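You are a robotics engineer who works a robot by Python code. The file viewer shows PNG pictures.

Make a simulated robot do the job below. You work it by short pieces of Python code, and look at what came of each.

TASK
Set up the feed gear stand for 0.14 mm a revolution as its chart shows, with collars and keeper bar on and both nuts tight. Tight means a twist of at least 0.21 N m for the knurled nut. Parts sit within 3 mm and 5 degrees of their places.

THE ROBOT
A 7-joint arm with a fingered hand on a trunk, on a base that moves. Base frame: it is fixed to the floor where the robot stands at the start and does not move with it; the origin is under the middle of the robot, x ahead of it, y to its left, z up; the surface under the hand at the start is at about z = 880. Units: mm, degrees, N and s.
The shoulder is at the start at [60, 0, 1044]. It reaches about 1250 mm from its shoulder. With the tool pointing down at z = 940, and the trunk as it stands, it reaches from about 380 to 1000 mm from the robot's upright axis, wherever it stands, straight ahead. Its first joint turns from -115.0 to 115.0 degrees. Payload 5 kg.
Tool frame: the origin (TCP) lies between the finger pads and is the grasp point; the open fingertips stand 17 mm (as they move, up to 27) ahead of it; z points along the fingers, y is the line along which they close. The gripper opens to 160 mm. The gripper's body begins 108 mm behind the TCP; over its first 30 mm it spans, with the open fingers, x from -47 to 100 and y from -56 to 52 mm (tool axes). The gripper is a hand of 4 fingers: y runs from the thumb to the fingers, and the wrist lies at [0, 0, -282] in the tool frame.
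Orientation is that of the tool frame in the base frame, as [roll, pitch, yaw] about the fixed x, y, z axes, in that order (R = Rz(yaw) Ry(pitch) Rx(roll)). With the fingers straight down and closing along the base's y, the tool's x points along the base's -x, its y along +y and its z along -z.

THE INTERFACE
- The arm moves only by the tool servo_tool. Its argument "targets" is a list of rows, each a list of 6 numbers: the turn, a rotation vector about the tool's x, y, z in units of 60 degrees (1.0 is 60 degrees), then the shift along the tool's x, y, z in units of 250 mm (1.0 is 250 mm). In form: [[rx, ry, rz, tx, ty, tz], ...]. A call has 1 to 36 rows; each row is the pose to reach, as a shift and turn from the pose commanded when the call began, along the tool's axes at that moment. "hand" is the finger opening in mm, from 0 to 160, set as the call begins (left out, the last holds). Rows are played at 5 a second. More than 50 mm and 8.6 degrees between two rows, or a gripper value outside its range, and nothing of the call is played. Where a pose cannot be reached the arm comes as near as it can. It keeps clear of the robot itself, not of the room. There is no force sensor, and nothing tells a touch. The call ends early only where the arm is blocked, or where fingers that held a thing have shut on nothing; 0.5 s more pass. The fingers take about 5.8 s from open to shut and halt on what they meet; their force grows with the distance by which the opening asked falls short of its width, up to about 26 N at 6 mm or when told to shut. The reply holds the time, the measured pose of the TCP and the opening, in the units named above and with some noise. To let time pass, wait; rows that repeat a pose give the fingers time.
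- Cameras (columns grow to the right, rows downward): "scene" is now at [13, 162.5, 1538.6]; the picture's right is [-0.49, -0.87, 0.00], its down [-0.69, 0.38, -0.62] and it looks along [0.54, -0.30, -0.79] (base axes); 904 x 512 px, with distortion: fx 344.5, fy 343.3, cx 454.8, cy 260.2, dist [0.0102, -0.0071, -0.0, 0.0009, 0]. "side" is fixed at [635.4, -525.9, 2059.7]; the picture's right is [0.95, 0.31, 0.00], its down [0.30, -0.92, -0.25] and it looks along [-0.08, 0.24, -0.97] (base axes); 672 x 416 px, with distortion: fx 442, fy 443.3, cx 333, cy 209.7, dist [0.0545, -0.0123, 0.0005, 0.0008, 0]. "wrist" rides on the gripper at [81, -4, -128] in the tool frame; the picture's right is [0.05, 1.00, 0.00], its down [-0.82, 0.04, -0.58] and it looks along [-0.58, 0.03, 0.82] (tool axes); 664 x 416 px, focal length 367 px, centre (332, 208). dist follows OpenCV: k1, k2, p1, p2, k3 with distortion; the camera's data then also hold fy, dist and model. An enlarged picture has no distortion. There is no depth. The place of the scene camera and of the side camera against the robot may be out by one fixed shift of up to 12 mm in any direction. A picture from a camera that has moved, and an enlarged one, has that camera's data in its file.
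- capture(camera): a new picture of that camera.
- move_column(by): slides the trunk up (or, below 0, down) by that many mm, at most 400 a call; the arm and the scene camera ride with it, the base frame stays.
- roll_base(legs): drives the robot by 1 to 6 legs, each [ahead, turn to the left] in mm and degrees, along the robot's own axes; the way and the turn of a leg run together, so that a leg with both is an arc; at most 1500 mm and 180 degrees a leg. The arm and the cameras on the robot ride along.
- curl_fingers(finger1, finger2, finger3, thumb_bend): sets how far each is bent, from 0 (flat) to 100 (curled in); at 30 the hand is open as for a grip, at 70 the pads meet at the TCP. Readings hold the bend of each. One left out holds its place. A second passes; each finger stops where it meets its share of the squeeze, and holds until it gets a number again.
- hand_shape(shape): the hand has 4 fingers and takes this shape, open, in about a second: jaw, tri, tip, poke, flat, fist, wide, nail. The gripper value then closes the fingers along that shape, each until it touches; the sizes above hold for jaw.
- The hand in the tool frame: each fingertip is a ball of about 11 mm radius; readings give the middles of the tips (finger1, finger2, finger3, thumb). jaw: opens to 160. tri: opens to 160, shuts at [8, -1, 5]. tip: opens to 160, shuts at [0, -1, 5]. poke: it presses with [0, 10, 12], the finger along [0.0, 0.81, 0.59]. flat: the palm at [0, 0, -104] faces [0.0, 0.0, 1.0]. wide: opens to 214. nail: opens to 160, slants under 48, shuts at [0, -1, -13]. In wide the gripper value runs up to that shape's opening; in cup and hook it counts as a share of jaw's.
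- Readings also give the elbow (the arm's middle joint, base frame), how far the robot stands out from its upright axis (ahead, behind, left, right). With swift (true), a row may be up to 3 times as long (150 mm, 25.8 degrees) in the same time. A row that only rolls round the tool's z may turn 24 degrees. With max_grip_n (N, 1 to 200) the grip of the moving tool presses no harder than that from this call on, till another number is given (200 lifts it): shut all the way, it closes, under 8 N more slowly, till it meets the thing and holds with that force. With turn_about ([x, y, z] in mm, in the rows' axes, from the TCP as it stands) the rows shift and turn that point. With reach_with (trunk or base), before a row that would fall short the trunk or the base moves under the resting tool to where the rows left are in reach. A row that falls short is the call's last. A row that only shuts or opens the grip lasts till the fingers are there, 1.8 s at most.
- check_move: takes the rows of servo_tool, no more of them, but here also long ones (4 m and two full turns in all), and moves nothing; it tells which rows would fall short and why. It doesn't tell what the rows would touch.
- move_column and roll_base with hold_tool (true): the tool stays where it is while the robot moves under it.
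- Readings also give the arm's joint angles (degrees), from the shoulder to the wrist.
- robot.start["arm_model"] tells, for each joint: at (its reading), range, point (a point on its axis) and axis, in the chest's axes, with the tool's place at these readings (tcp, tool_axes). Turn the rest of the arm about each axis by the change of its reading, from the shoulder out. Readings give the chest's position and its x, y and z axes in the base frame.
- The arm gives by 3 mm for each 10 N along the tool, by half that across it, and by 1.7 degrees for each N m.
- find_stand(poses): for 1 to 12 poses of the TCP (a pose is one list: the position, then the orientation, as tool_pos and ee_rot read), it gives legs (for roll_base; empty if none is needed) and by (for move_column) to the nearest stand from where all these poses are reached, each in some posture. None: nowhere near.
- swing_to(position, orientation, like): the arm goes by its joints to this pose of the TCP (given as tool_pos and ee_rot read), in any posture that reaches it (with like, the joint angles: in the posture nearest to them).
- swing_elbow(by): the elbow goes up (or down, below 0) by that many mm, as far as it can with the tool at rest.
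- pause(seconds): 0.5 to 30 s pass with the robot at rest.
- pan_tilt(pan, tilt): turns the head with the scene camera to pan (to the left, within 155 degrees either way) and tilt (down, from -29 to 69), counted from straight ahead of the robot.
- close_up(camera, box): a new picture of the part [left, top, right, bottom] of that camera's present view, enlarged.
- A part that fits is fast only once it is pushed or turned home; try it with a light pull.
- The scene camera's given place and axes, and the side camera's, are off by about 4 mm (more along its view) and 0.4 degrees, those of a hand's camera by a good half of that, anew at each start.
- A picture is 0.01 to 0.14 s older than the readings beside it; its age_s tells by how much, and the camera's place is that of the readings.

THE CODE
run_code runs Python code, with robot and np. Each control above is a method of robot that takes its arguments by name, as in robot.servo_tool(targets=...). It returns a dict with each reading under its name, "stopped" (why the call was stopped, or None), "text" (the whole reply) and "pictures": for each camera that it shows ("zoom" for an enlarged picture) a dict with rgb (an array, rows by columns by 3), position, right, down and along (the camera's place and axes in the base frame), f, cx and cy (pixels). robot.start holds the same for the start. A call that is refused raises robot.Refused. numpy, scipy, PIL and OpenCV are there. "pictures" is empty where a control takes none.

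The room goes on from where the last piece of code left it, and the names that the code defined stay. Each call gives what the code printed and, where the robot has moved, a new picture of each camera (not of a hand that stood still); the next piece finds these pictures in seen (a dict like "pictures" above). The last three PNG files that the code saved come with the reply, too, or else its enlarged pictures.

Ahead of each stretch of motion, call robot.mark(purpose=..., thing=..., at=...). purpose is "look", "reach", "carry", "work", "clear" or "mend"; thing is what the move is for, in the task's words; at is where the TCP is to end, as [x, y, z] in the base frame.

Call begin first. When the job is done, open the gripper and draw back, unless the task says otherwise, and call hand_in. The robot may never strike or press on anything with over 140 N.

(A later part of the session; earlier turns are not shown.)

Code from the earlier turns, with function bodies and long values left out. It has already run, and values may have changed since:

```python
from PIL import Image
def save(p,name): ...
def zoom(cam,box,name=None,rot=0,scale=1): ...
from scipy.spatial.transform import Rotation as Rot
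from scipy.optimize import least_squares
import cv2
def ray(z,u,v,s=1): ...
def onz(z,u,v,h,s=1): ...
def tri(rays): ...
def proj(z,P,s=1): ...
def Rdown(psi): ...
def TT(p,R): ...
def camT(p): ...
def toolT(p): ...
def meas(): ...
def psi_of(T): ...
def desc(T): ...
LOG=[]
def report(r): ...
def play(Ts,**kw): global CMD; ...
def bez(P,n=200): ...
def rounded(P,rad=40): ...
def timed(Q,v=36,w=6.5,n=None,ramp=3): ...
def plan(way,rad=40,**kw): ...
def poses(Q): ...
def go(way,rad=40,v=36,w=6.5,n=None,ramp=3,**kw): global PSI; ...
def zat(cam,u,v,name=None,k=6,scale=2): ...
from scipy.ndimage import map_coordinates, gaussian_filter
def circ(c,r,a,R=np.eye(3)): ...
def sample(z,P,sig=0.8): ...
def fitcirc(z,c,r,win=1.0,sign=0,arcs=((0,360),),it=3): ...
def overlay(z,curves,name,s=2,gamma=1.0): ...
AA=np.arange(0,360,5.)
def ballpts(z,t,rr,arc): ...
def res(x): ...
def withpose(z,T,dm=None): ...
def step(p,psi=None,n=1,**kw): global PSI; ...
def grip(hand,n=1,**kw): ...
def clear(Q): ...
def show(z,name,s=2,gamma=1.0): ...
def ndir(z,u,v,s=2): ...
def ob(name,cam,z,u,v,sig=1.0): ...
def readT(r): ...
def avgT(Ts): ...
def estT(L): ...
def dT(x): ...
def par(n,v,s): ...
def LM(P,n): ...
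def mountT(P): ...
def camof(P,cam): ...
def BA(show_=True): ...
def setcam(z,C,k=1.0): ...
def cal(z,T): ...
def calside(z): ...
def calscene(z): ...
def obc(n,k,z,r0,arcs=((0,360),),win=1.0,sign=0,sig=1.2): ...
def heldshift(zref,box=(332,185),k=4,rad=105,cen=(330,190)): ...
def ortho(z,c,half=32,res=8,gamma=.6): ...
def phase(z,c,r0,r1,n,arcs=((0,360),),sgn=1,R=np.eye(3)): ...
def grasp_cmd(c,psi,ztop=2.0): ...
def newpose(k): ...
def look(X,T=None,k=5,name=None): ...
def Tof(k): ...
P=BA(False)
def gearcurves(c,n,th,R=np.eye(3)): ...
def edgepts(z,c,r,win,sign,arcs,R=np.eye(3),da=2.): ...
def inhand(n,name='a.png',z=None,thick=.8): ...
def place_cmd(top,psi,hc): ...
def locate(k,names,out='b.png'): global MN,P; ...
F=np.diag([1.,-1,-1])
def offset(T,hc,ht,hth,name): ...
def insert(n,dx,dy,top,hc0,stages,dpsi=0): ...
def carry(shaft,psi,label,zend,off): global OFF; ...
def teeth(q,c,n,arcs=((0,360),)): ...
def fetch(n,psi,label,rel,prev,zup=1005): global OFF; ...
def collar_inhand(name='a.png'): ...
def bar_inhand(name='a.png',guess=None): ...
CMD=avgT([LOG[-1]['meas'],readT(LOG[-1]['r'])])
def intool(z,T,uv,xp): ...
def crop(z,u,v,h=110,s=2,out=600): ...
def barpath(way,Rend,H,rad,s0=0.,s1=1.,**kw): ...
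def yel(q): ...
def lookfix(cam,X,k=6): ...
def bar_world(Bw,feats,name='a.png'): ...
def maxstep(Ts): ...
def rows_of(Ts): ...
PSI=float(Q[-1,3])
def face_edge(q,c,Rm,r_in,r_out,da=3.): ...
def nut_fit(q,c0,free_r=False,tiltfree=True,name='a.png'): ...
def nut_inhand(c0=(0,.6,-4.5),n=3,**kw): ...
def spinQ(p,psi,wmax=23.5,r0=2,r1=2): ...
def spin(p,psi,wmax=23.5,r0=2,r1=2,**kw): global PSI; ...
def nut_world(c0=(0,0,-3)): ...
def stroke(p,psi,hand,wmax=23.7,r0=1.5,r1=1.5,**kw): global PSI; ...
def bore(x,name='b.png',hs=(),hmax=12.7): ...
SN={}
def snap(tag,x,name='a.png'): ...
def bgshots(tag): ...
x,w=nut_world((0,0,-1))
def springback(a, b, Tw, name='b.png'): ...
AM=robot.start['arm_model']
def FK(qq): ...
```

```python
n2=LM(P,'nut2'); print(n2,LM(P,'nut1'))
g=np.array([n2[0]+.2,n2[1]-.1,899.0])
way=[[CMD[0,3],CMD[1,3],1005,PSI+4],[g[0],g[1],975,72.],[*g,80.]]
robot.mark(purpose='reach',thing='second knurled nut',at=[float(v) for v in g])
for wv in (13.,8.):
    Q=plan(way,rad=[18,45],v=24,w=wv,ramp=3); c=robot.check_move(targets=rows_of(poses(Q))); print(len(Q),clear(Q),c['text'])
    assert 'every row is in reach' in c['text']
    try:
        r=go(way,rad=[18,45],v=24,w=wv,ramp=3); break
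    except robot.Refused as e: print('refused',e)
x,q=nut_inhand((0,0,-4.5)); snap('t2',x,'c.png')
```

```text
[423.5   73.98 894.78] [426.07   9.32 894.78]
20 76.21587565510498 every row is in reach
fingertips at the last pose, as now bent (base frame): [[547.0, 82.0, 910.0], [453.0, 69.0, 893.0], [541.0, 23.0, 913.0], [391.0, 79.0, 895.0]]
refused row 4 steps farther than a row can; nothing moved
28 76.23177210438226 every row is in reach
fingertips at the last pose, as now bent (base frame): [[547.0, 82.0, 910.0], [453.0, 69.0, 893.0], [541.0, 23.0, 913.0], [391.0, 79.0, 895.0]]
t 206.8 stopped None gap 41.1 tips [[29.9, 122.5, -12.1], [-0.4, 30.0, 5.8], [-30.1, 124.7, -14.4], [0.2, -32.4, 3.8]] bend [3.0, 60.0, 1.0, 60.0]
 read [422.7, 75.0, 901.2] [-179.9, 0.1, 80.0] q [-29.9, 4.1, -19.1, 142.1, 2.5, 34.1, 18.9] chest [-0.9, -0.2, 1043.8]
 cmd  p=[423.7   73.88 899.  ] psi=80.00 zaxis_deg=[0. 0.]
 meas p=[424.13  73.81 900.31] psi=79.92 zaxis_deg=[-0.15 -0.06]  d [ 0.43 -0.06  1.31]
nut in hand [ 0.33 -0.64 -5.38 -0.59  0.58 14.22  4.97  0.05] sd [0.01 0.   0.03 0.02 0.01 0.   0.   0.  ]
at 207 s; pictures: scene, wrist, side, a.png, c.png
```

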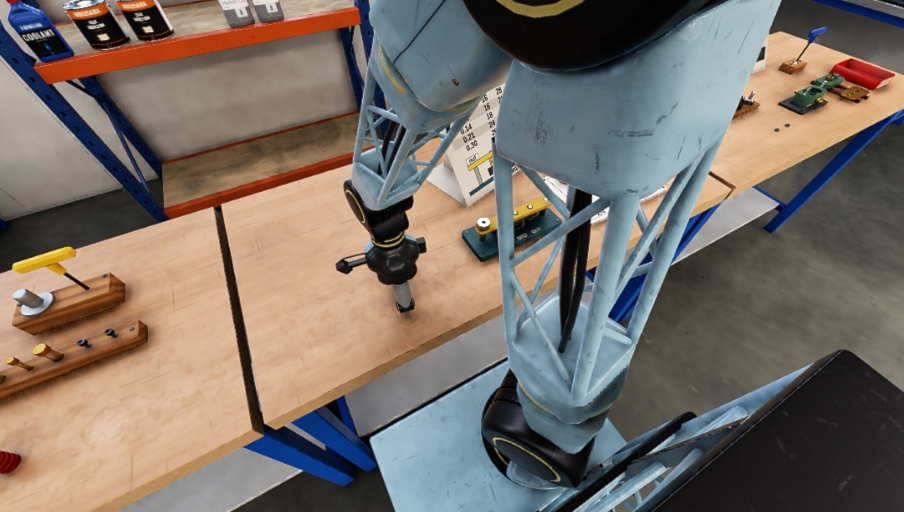

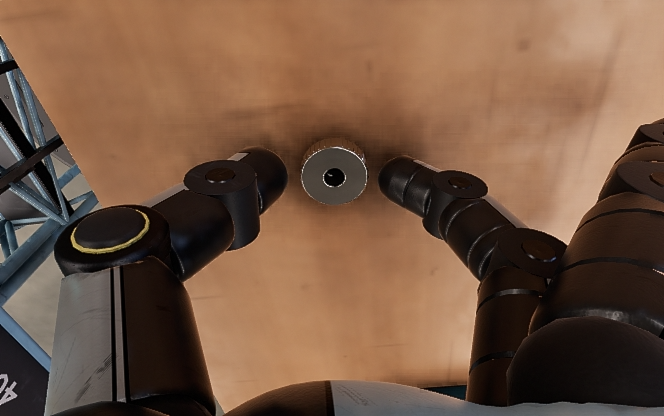

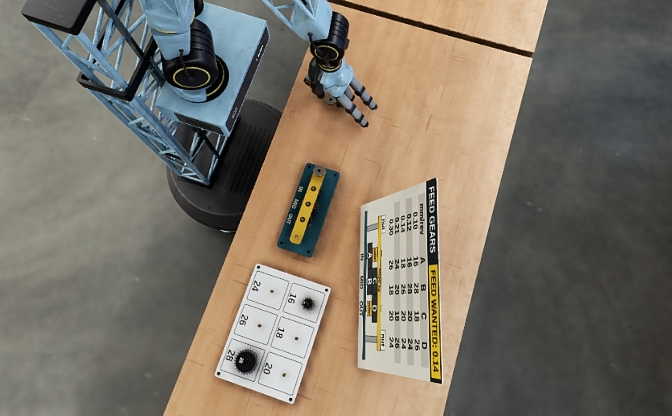

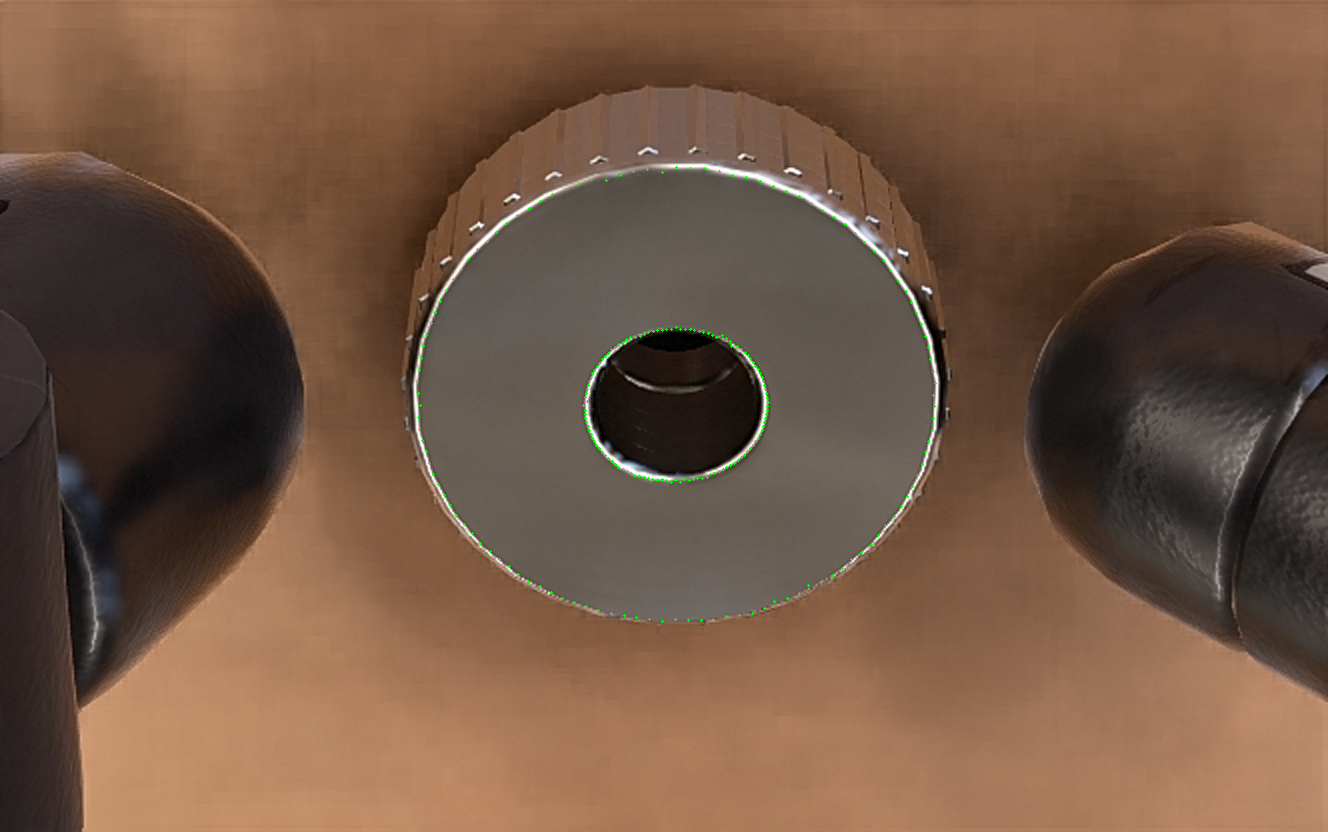

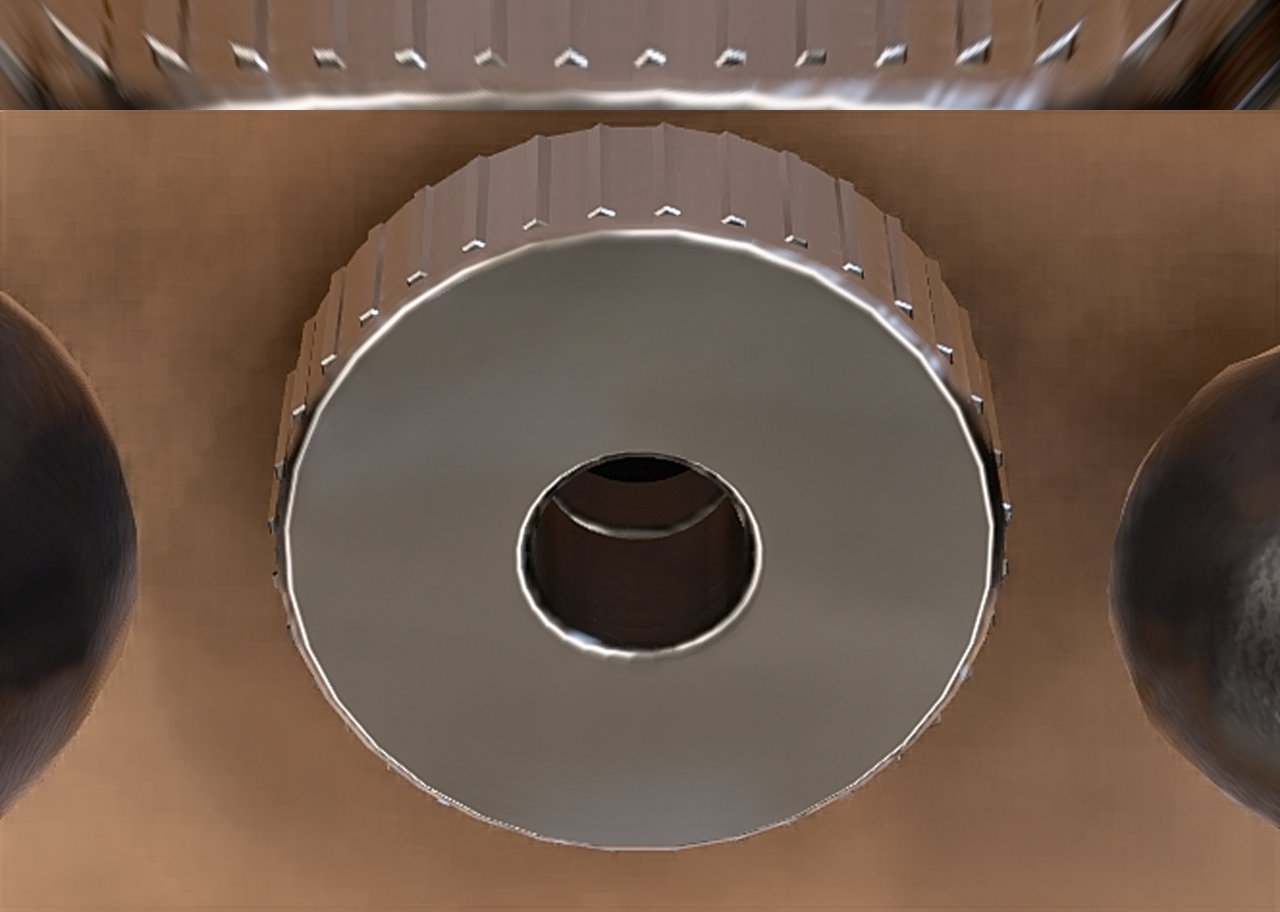

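```python
r=step(CMD[:3,3]+[.6,.1,-1.1],n=1,hand=0,max_grip_n=10)
if r['finger_gap']>29.5: r=grip(0)
x,q=nut_inhand((0,0,-4.2),name='c.png')
assert 24<r['finger_gap']<29.6 and abs(x[0])<1.5 and x[2]>-4.8
psi=208.; P2=LM(P,'P2t')
end=np.array([P2[0]-.2,P2[1]-.0,975.5])
way=[[CMD[0,3],CMD[1,3],1005,PSI+10],[end[0],end[1],1012,psi-8],[*end,psi]]
Q=plan(way,rad=[75,26],v=30,w=7.8,ramp=4); c=robot.check_move(targets=rows_of(poses(Q))); print(len(Q),clear(Q),c['text']); print(Q.round(0))
assert 'every row is in reach' in c['text']
robot.mark(purpose='carry',thing='second knurled nut',at=[float(v) for v in end])
r=go(way,rad=[75,26],v=30,w=7.8,ramp=4)
x,q=nut_inhand((0,0,-3.5)); xn=x.copy()
T=locate(25,['OUTt'])
nb=T@np.r_[F@(xn[:3]+[0,0,-15]),1]; print('nut bottom',nb[:3],' minus stud',nb[:3]-LM(P,'P2t'))
```

```text
t 207.5 stopped None gap 31.8 tips [[30.2, 121.1, -12.1], [0.1, 25.0, 6.1], [-30.1, 124.7, -14.4], [0.3, -27.5, 3.6]] bend [3.0, 63.0, 1.0, 62.0]
 read [423.9, 74.2, 899.5] [-180.0, 0.1, 80.0] q [-29.9, 4.3, -19.1, 142.0, 2.6, 33.9, 18.9] chest [-1.0, -0.3, 1043.8]
 cmd  p=[424.3   73.98 897.9 ] psi=80.00 zaxis_deg=[0. 0.]
 meas p=[424.27  73.27 898.61] psi=79.95 zaxis_deg=[ 0.03 -0.08]  d [-0.03 -0.71  0.71]
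t 208.3 stopped None gap 28.1 tips [[30.0, 112.7, -4.8], [0.3, 23.0, 5.4], [-30.1, 112.2, -3.9], [0.2, -25.8, 4.4]] bend [12.0, 64.0, 11.0, 63.0]
 read [423.9, 74.2, 899.3] [-180.0, 0.1, 80.0] q [-29.9, 4.3, -19.1, 142.1, 2.6, 33.9, 18.9] chest [-0.9, -0.2, 1043.8]
 cmd  p=[424.3   73.98 897.9 ] psi=80.00 zaxis_deg=[0. 0.]
 meas p=[424.23  73.25 898.42] psi=79.94 zaxis_deg=[ 0.02 -0.09]  d [-0.07 -0.72  0.52]
nut in hand [ 0.28  0.34 -3.16 -0.32  0.49 14.22  4.98  0.05] sd [0.02 0.   0.04 0.03 0.09 0.   0.   0.  ]
21 129.94441883968258 every row is in reach
fingertips at the last pose, as now bent (base frame): [[392.0, -263.0, 981.0], [460.0, -328.0, 971.0], [445.0, -236.0, 980.0], [484.0, -372.0, 972.0]]
[[ 424.   74.  902.   80.]
 [ 424.   74.  914.   81.]
 [ 424.   74.  934.   83.]
 [ 425.   70.  961.   87.]
 [ 427.   54.  988.   94.]
 [ 429.   27. 1002.  102.]
 [ 433.   -3. 1006.  110.]
 [ 436.  -34. 1007.  118.]
 [ 440.  -66. 1007.  126.]
 [ 443.  -97. 1008.  135.]
 [ 447. -129. 1008.  143.]
 [ 450. -160. 1009.  151.]
 [ 454. -192. 1009.  159.]
 [ 457. -224. 1010.  167.]
 [ 461. -255. 1010.  176.]
 [ 465. -287. 1011.  184.]
 [ 468. -318. 1011.  192.]
 [ 471. -341. 1006.  199.]
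 [ 471. -348.  991.  204.]
 [ 471. -348.  979.  207.]
 [ 471. -348.  976.  208.]]
t 213.0 stopped None gap 27.4 tips [[30.1, 95.2, 4.9], [-0.3, 23.4, 5.9], [-29.0, 104.8, 0.4], [0.2, -24.9, 3.9]] bend [26.0, 64.0, 17.0, 63.0]
 read [470.7, -349.4, 975.3] [-179.8, 0.2, -151.9] q [6.6, 16.7, -39.2, 116.5, 13.7, 51.0, -171.3] chest [-1.1, -0.2, 1043.8]
 cmd  p=[ 471.41 -348.37  975.5 ] psi=-152.00 zaxis_deg=[0. 0.]
 meas p=[ 472.22 -350.79  976.72] psi=-151.90 zaxis_deg=[0.34 0.01]  d [ 0.81 -2.42  1.22]
nut in hand [ 0.24 -0.26 -3.26  0.24 -0.37 14.22  5.    0.04] sd [0.02 0.   0.03 0.03 0.03 0.   0.   0.  ]
OUTt [ 2.13 -1.89] 3.507 0.147 False
worst [(('g20', ('scene', 0)), np.float64(1.3)), (('h3', ('scene', 7)), np.float64(1.1)), (('b01', 'side'), np.float64(1.0)), (('b01', ('scene', 1)), np.float64(1.0)), (('INf', 'side'), np.float64(1.0))]
mount [ 1.06 -0.84 -6.61 -0.14  0.22  0.01  0.  ] stand [ 471.57 -256.34    0.02] [903.15] [948.39]
tool p=[ 471.44 -349.52  975.84] psi=-151.93 zaxis_deg=[ 0.2  -0.02]  minus cmd [ 0.03 -1.15  0.34]
nut bottom [ 471.18 -349.41  957.58]  minus stud [-0.43 -1.04  4.21]
at 213 s; pictures: scene, wrist, side, c.png, a.png, b.png
```

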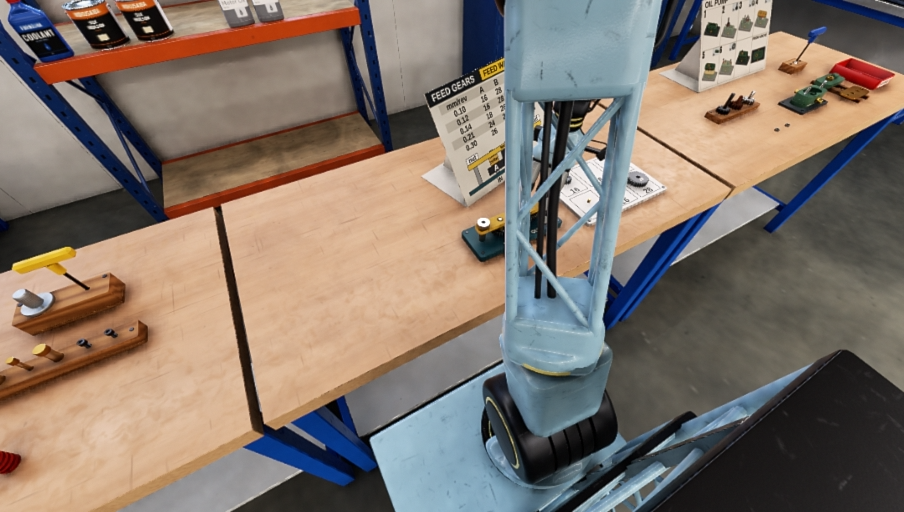

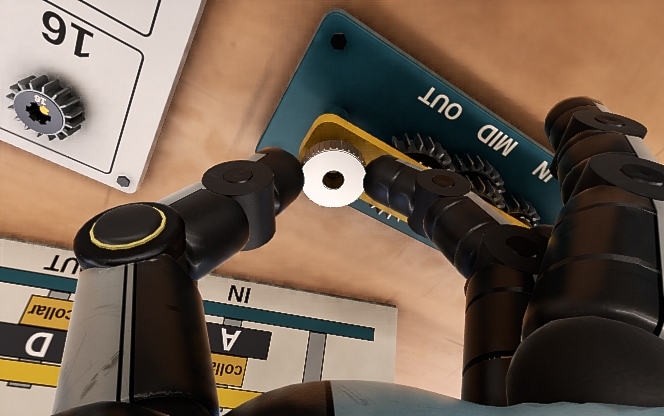

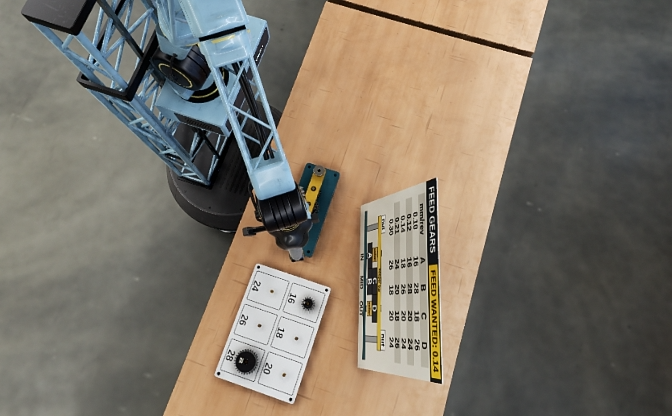

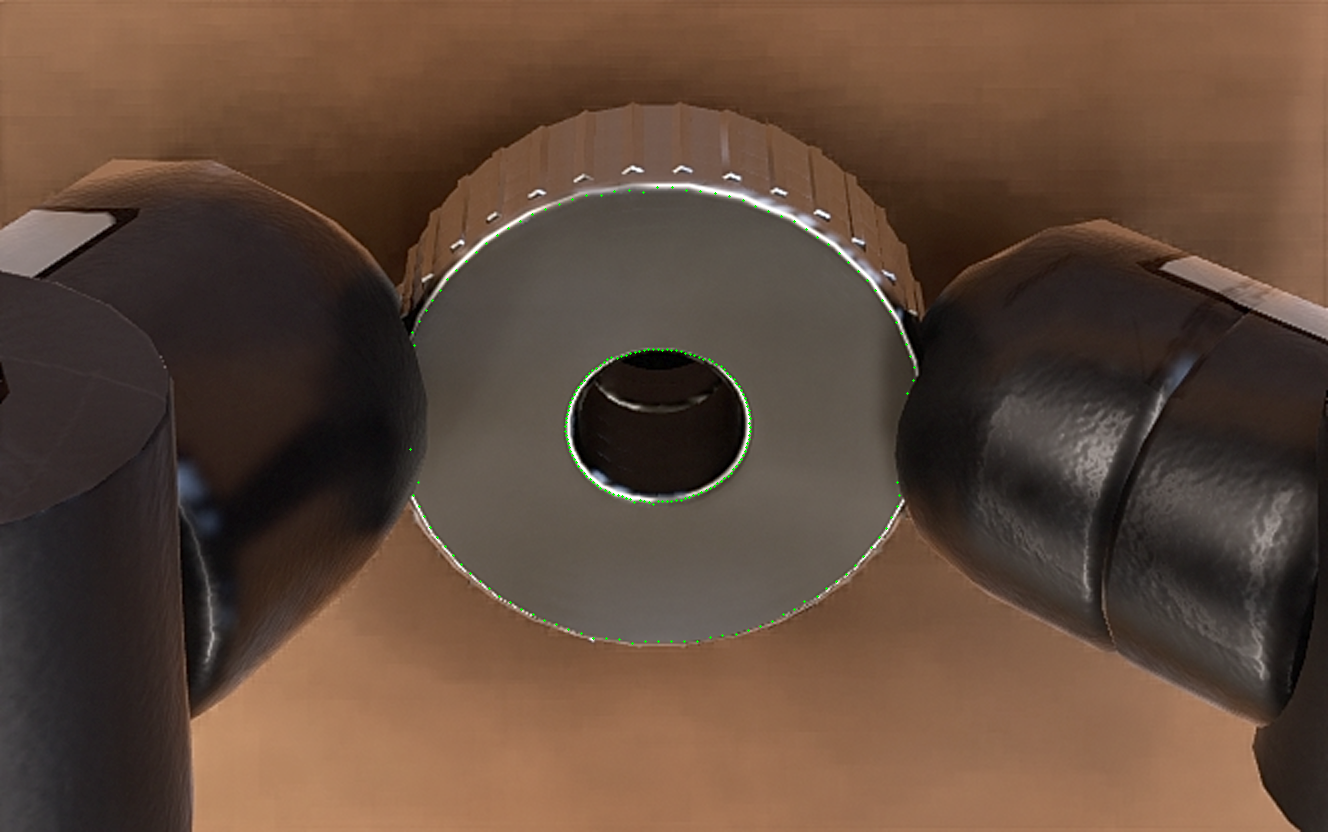

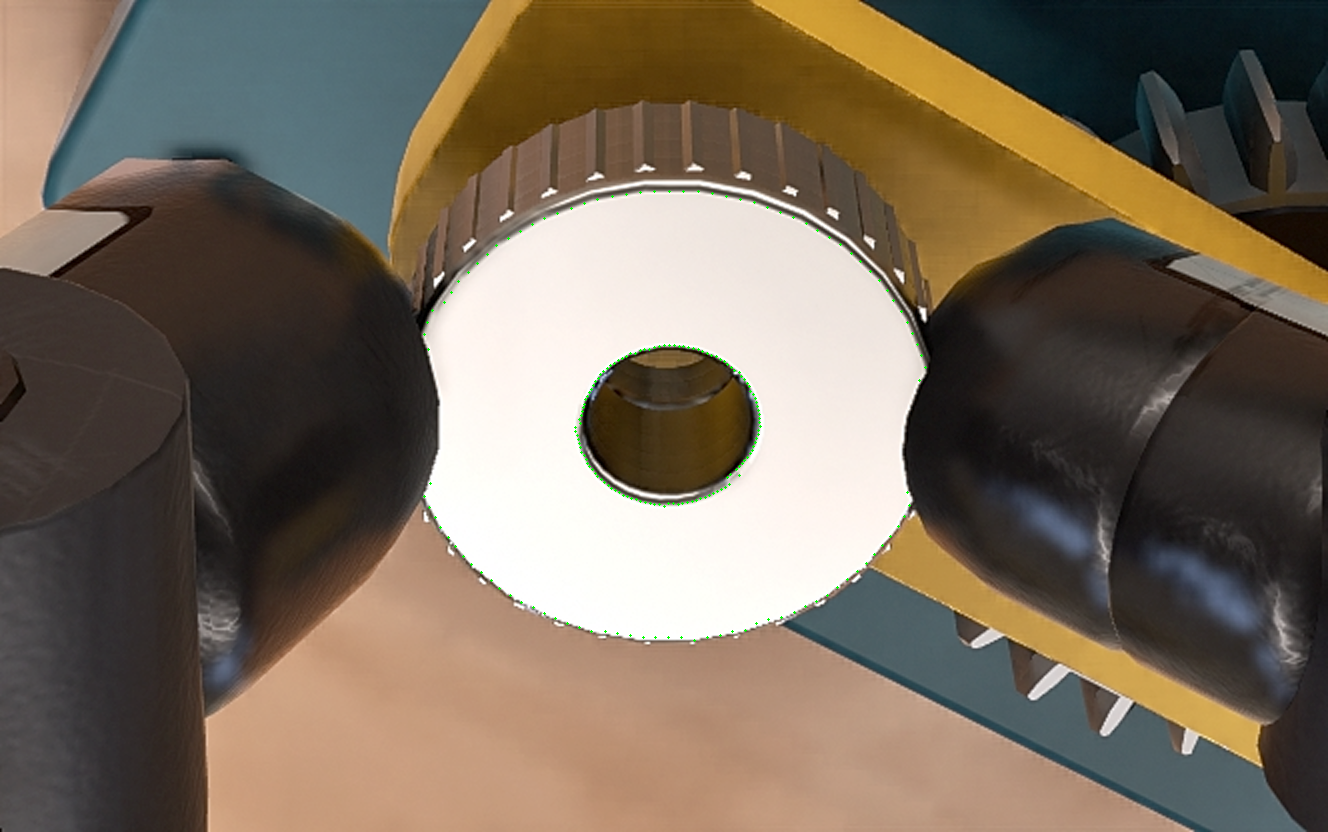

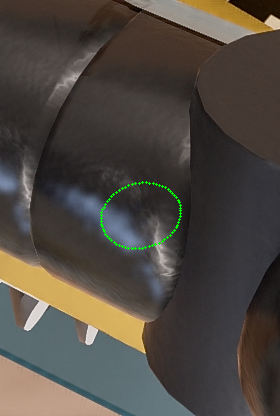

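```python
for n in('b00','b01','b10','b11'): print(n,LM(P,n))
bn=min(('b00','b01','b10','b11'),key=lambda n:LM(P,n)[0]+LM(P,n)[1])
z=look(LM(P,bn),T,k=8); q=cal(z,T); zb=z
overlay(q,[LM(P,bn),circ(LM(P,bn),5+0*AA[::2],AA[::2])],'a.png',gamma=.5)
z=zat('wrist',345,150,k=4); q=cal(z,T)
L=np.linspace(-108,108,220); C=np.r_[P['stand'][:2],946.5]
overlay(q,[circ(LM(P,'P2t'),3+0*AA[::3],AA[::3])]+[C+np.stack([0*L+w,L,0*L],1) for w in(-15,15)]+[C+np.stack([L[::6]/7.2,0*L[::6]-108,0*L[::6]],1)],'b.png',gamma=.7)
print(FK(LOG[-1]['r']['joint angles'])[:3,3]+LOG[-1]['r']['chest position']-CMD[:3,3])
```

```text
b00 [ 433.55 -143.43  901.28]
b01 [ 433.65 -369.28  901.28]
b10 [ 509.49 -143.4   901.28]
b11 [ 509.59 -369.25  901.28]
[-0.87 -1.76 -0.82]
at 213 s; pictures: a.png, b.png
```

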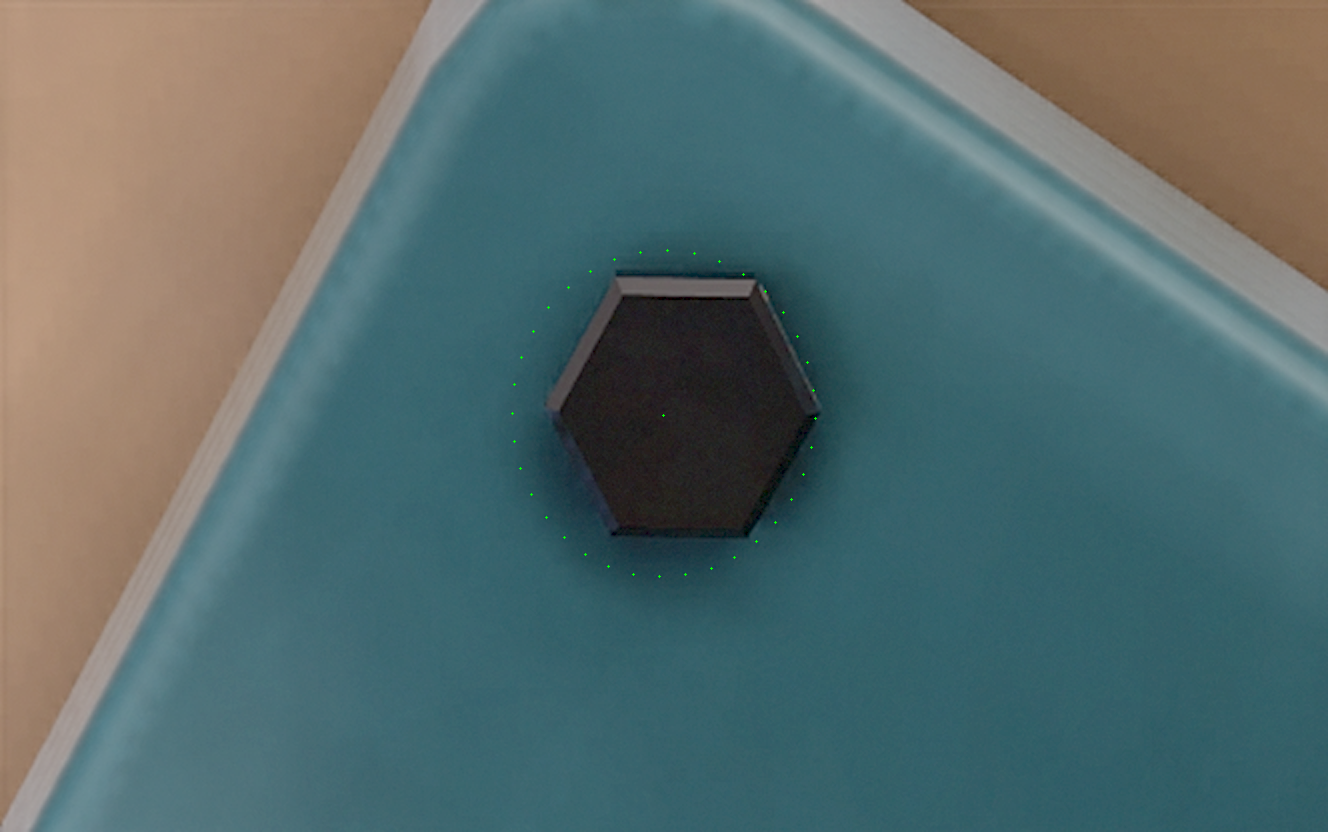

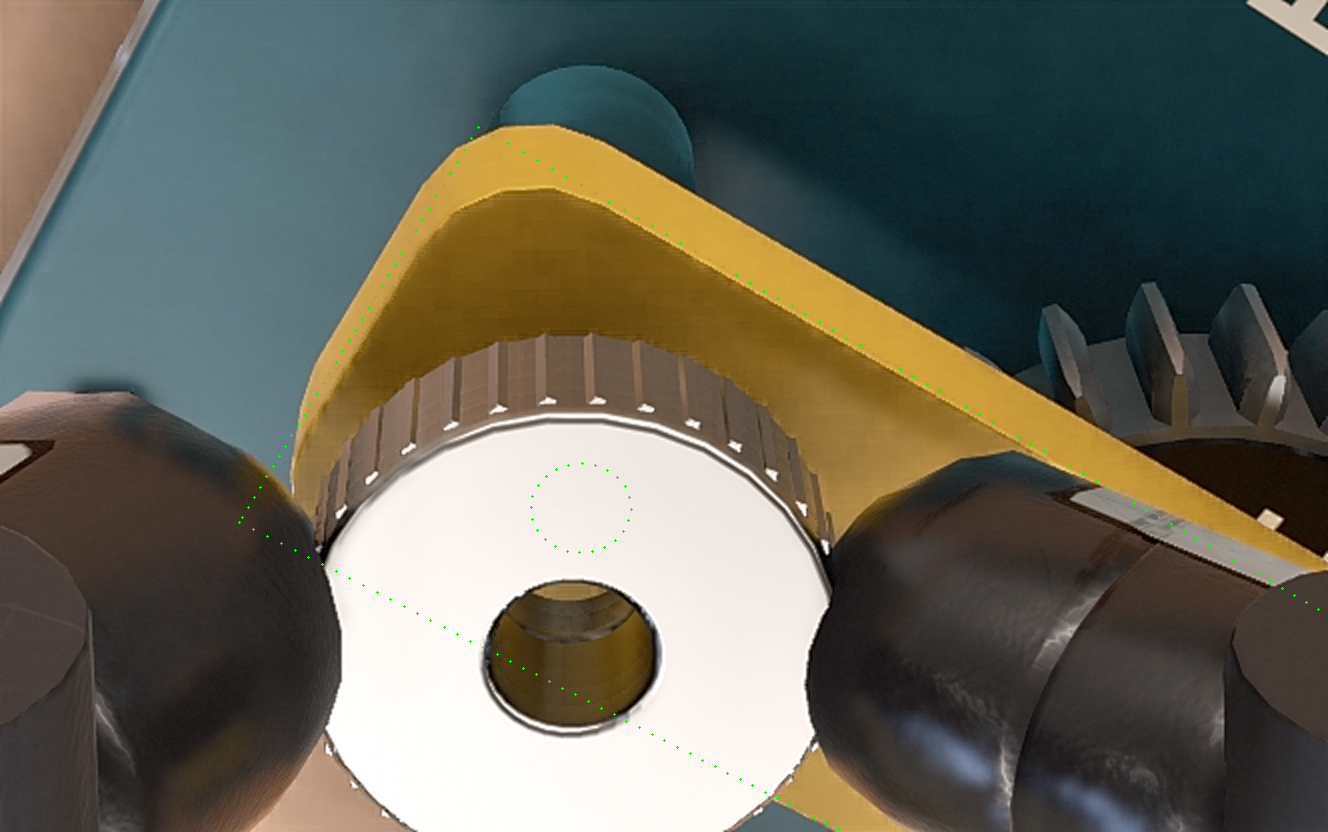

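```python
p=CMD[:3,3]+[0.05,.9,0]
robot.mark(purpose='carry',thing='second knurled nut',at=[float(p[0]),float(p[1]),968.4])
Ts=poses([[p[0],p[1],zz,ps] for zz,ps in ((974.5,207.),(972.3,206.),(970.1,205.),(968.4,204.))])
r=play(Ts); PSI=204.
x,w=nut_world(xn[:3]); h=bore(x); snap('n0',x,'c.png')
T=avgT([LOG[-1]['meas'],readT(LOG[-1]['r'])]); z=look(LM(P,bn),T,k=8); overlay(cal(z,T),[LM(P,bn),circ(LM(P,bn),5+0*AA[::2],AA[::2])],'a.png',gamma=.5)
```

```text
t 214.1 stopped None gap 27.5 tips [[30.1, 95.2, 4.9], [-0.3, 23.4, 5.9], [-29.0, 104.8, 0.4], [-0.4, -25.6, 3.8]] bend [26.0, 64.0, 17.0, 63.0]
 read [471.0, -348.2, 969.1] [-179.7, 0.1, -155.6] q [6.2, 17.1, -39.6, 116.9, 14.2, 50.3, -168.0] chest [-1.1, -0.3, 1043.9]
 cmd  p=[ 471.46 -347.47  968.4 ] psi=-156.00 zaxis_deg=[0. 0.]
 meas p=[ 472.04 -349.28  970.74] psi=-155.68 zaxis_deg=[ 0.21 -0.03]  d [ 0.58 -1.8   2.34]
nut in hand [ 0.2  -0.23 -2.96 -0.28 -0.33 14.22  4.99  0.03] sd [0.01 0.   0.01 0.01 0.01 0.   0.   0.  ]
nut top [ 471.25 -348.62  966.96]
stud tip depth 11.8 score 4.39
at 214 s; pictures: scene, wrist, side, b.png, c.png, a.png
```

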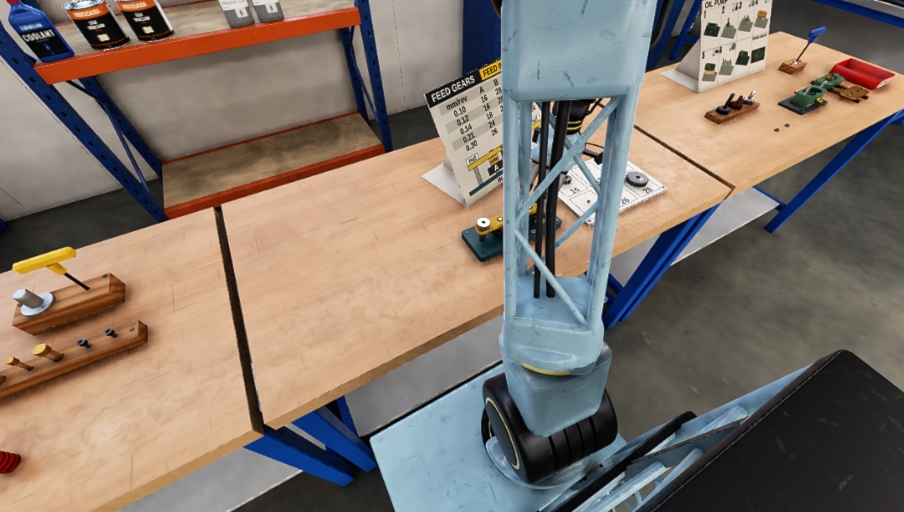

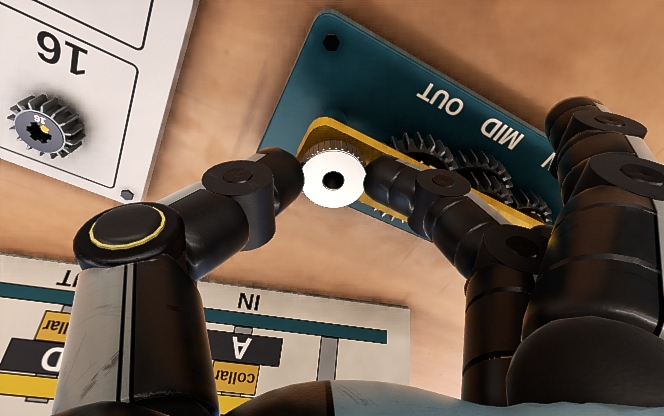

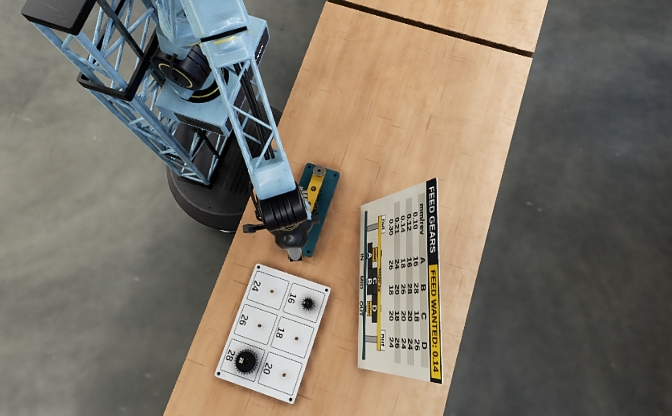

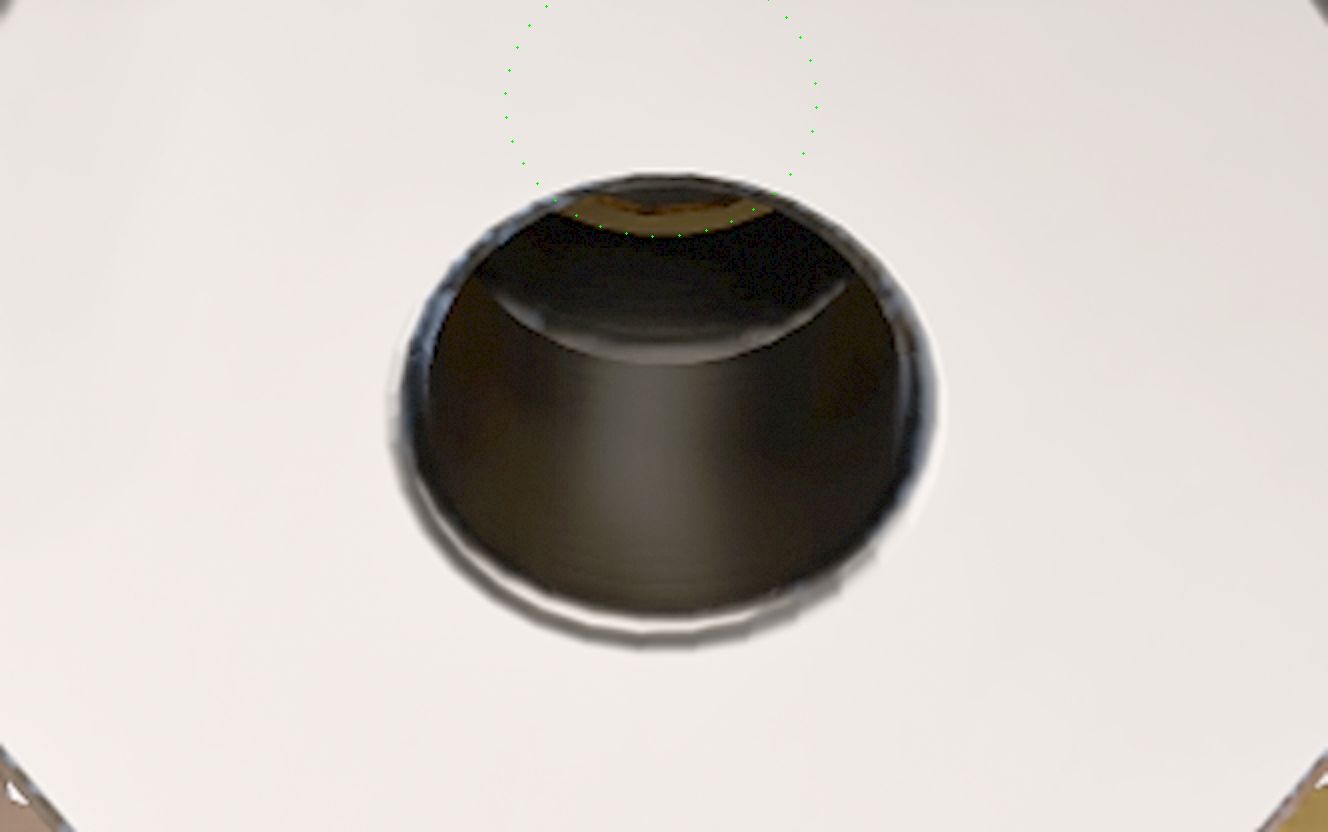

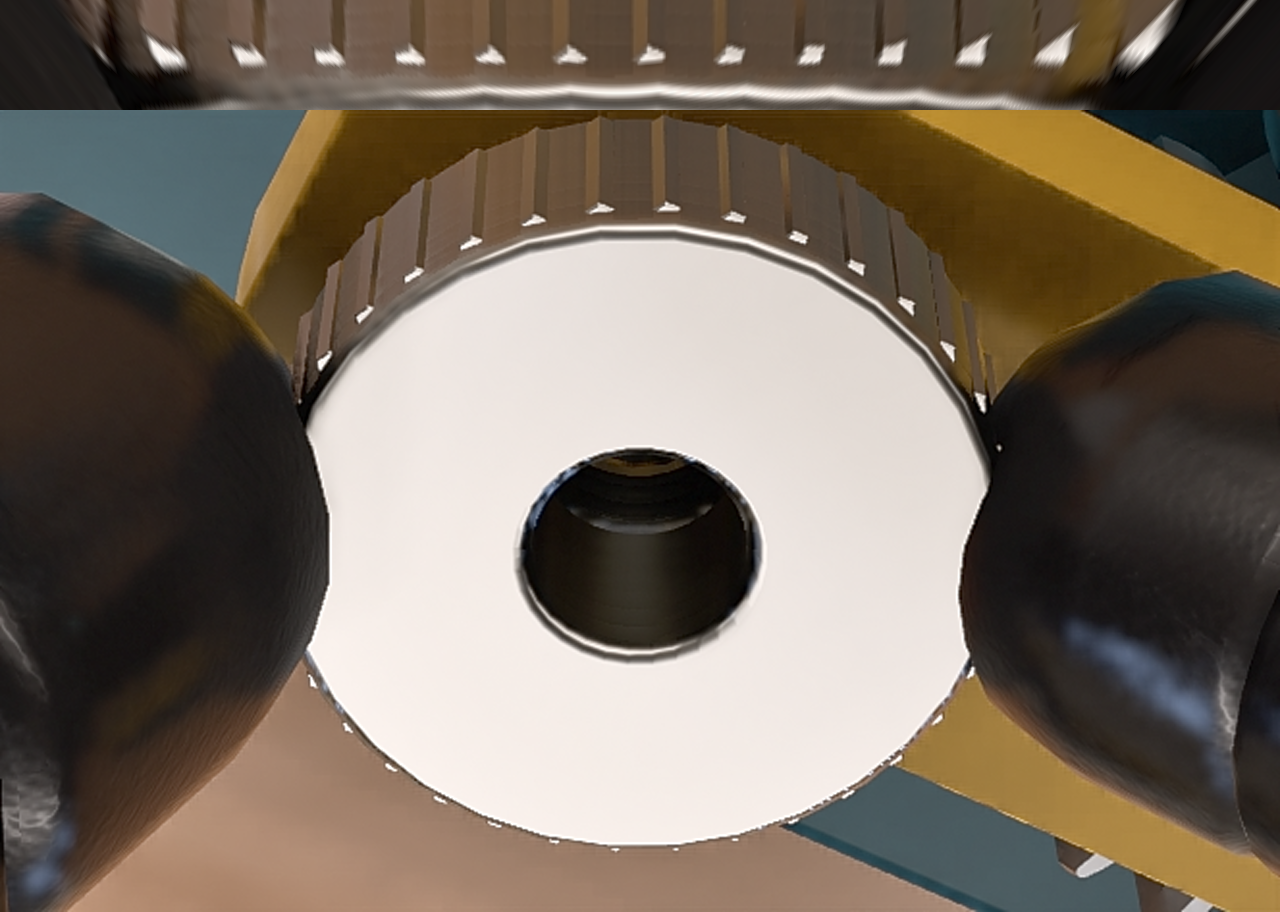

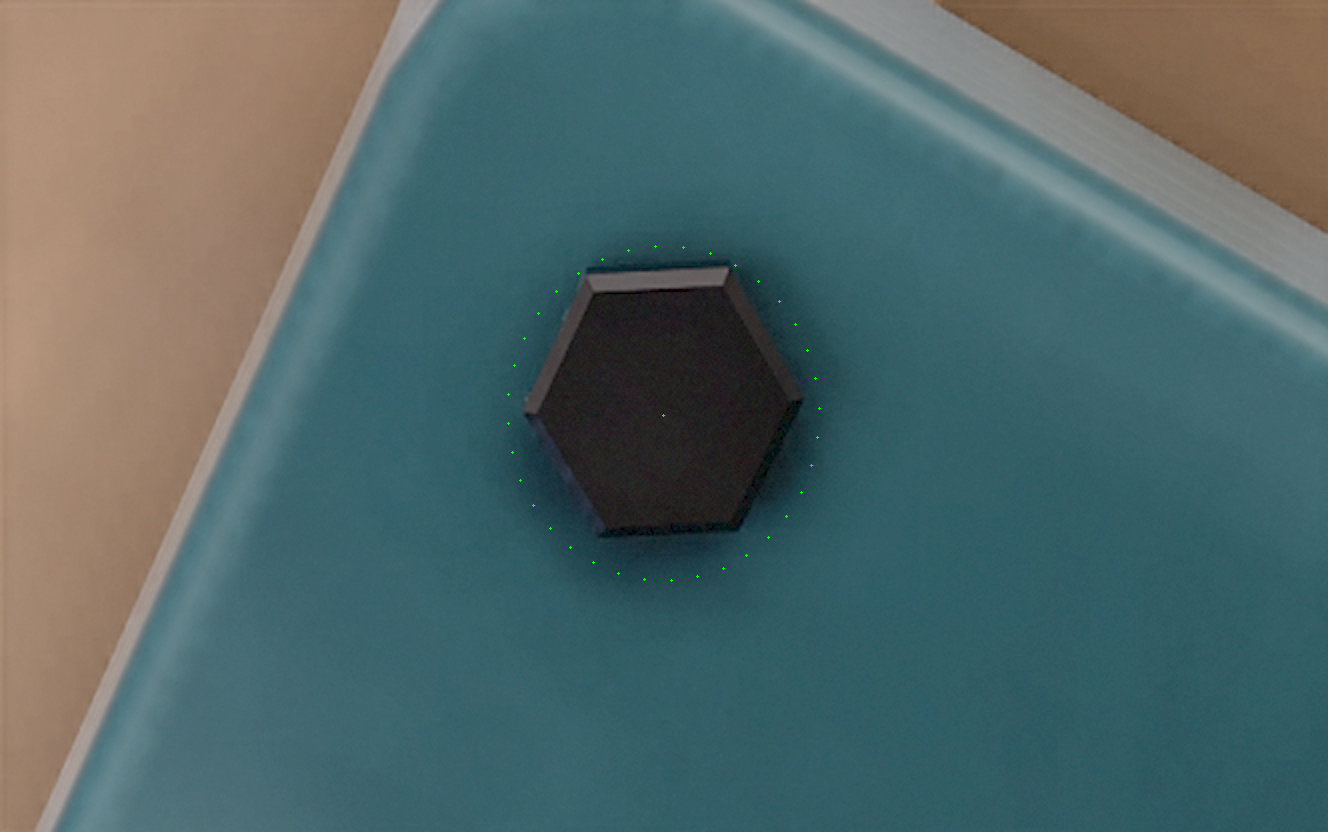

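```python
p=np.array([471.4,-348.2,967.0])
robot.mark(purpose='work',thing='second knurled nut',at=[float(v) for v in p])
print(clear(spinQ(p,-128.,8)[:36]))
r=spin(p,-128.,wmax=22,r0=3)
x,w=nut_world(); h=bore(x); snap('n1',x,'c.png')
```

```text
56.21616477553072
t 218.1 stopped None gap 27.9 tips [[30.1, 95.2, 4.9], [-0.3, 23.4, 5.9], [-30.3, 104.6, -0.1], [-0.4, -25.6, 3.8]] bend [26.0, 64.0, 17.0, 63.0]
 read [472.3, -349.5, 967.7] [-179.9, -0.1, -128.3] q [-19.6, 67.0, -100.2, 116.9, 65.0, 88.1, 119.4] chest [-0.7, -0.1, 1044.0]
 cmd  p=[ 471.4 -348.2  967. ] psi=-128.00 zaxis_deg=[0. 0.]
 meas p=[ 472.66 -349.14  968.59] psi=-128.24 zaxis_deg=[-0.11 -0.19]  d [ 1.26 -0.94  1.59]
nut in hand [ 0.43 -0.35 -1.99 -0.3  -0.57 14.22  5.04  0.04] sd [0.03 0.01 0.04 0.03 0.03 0.   0.   0.  ]
nut top [ 471.93 -349.45  966.16]
stud tip depth 11.83 score 2.35
at 218 s; pictures: scene, wrist, side, a.png, b.png, c.png
```

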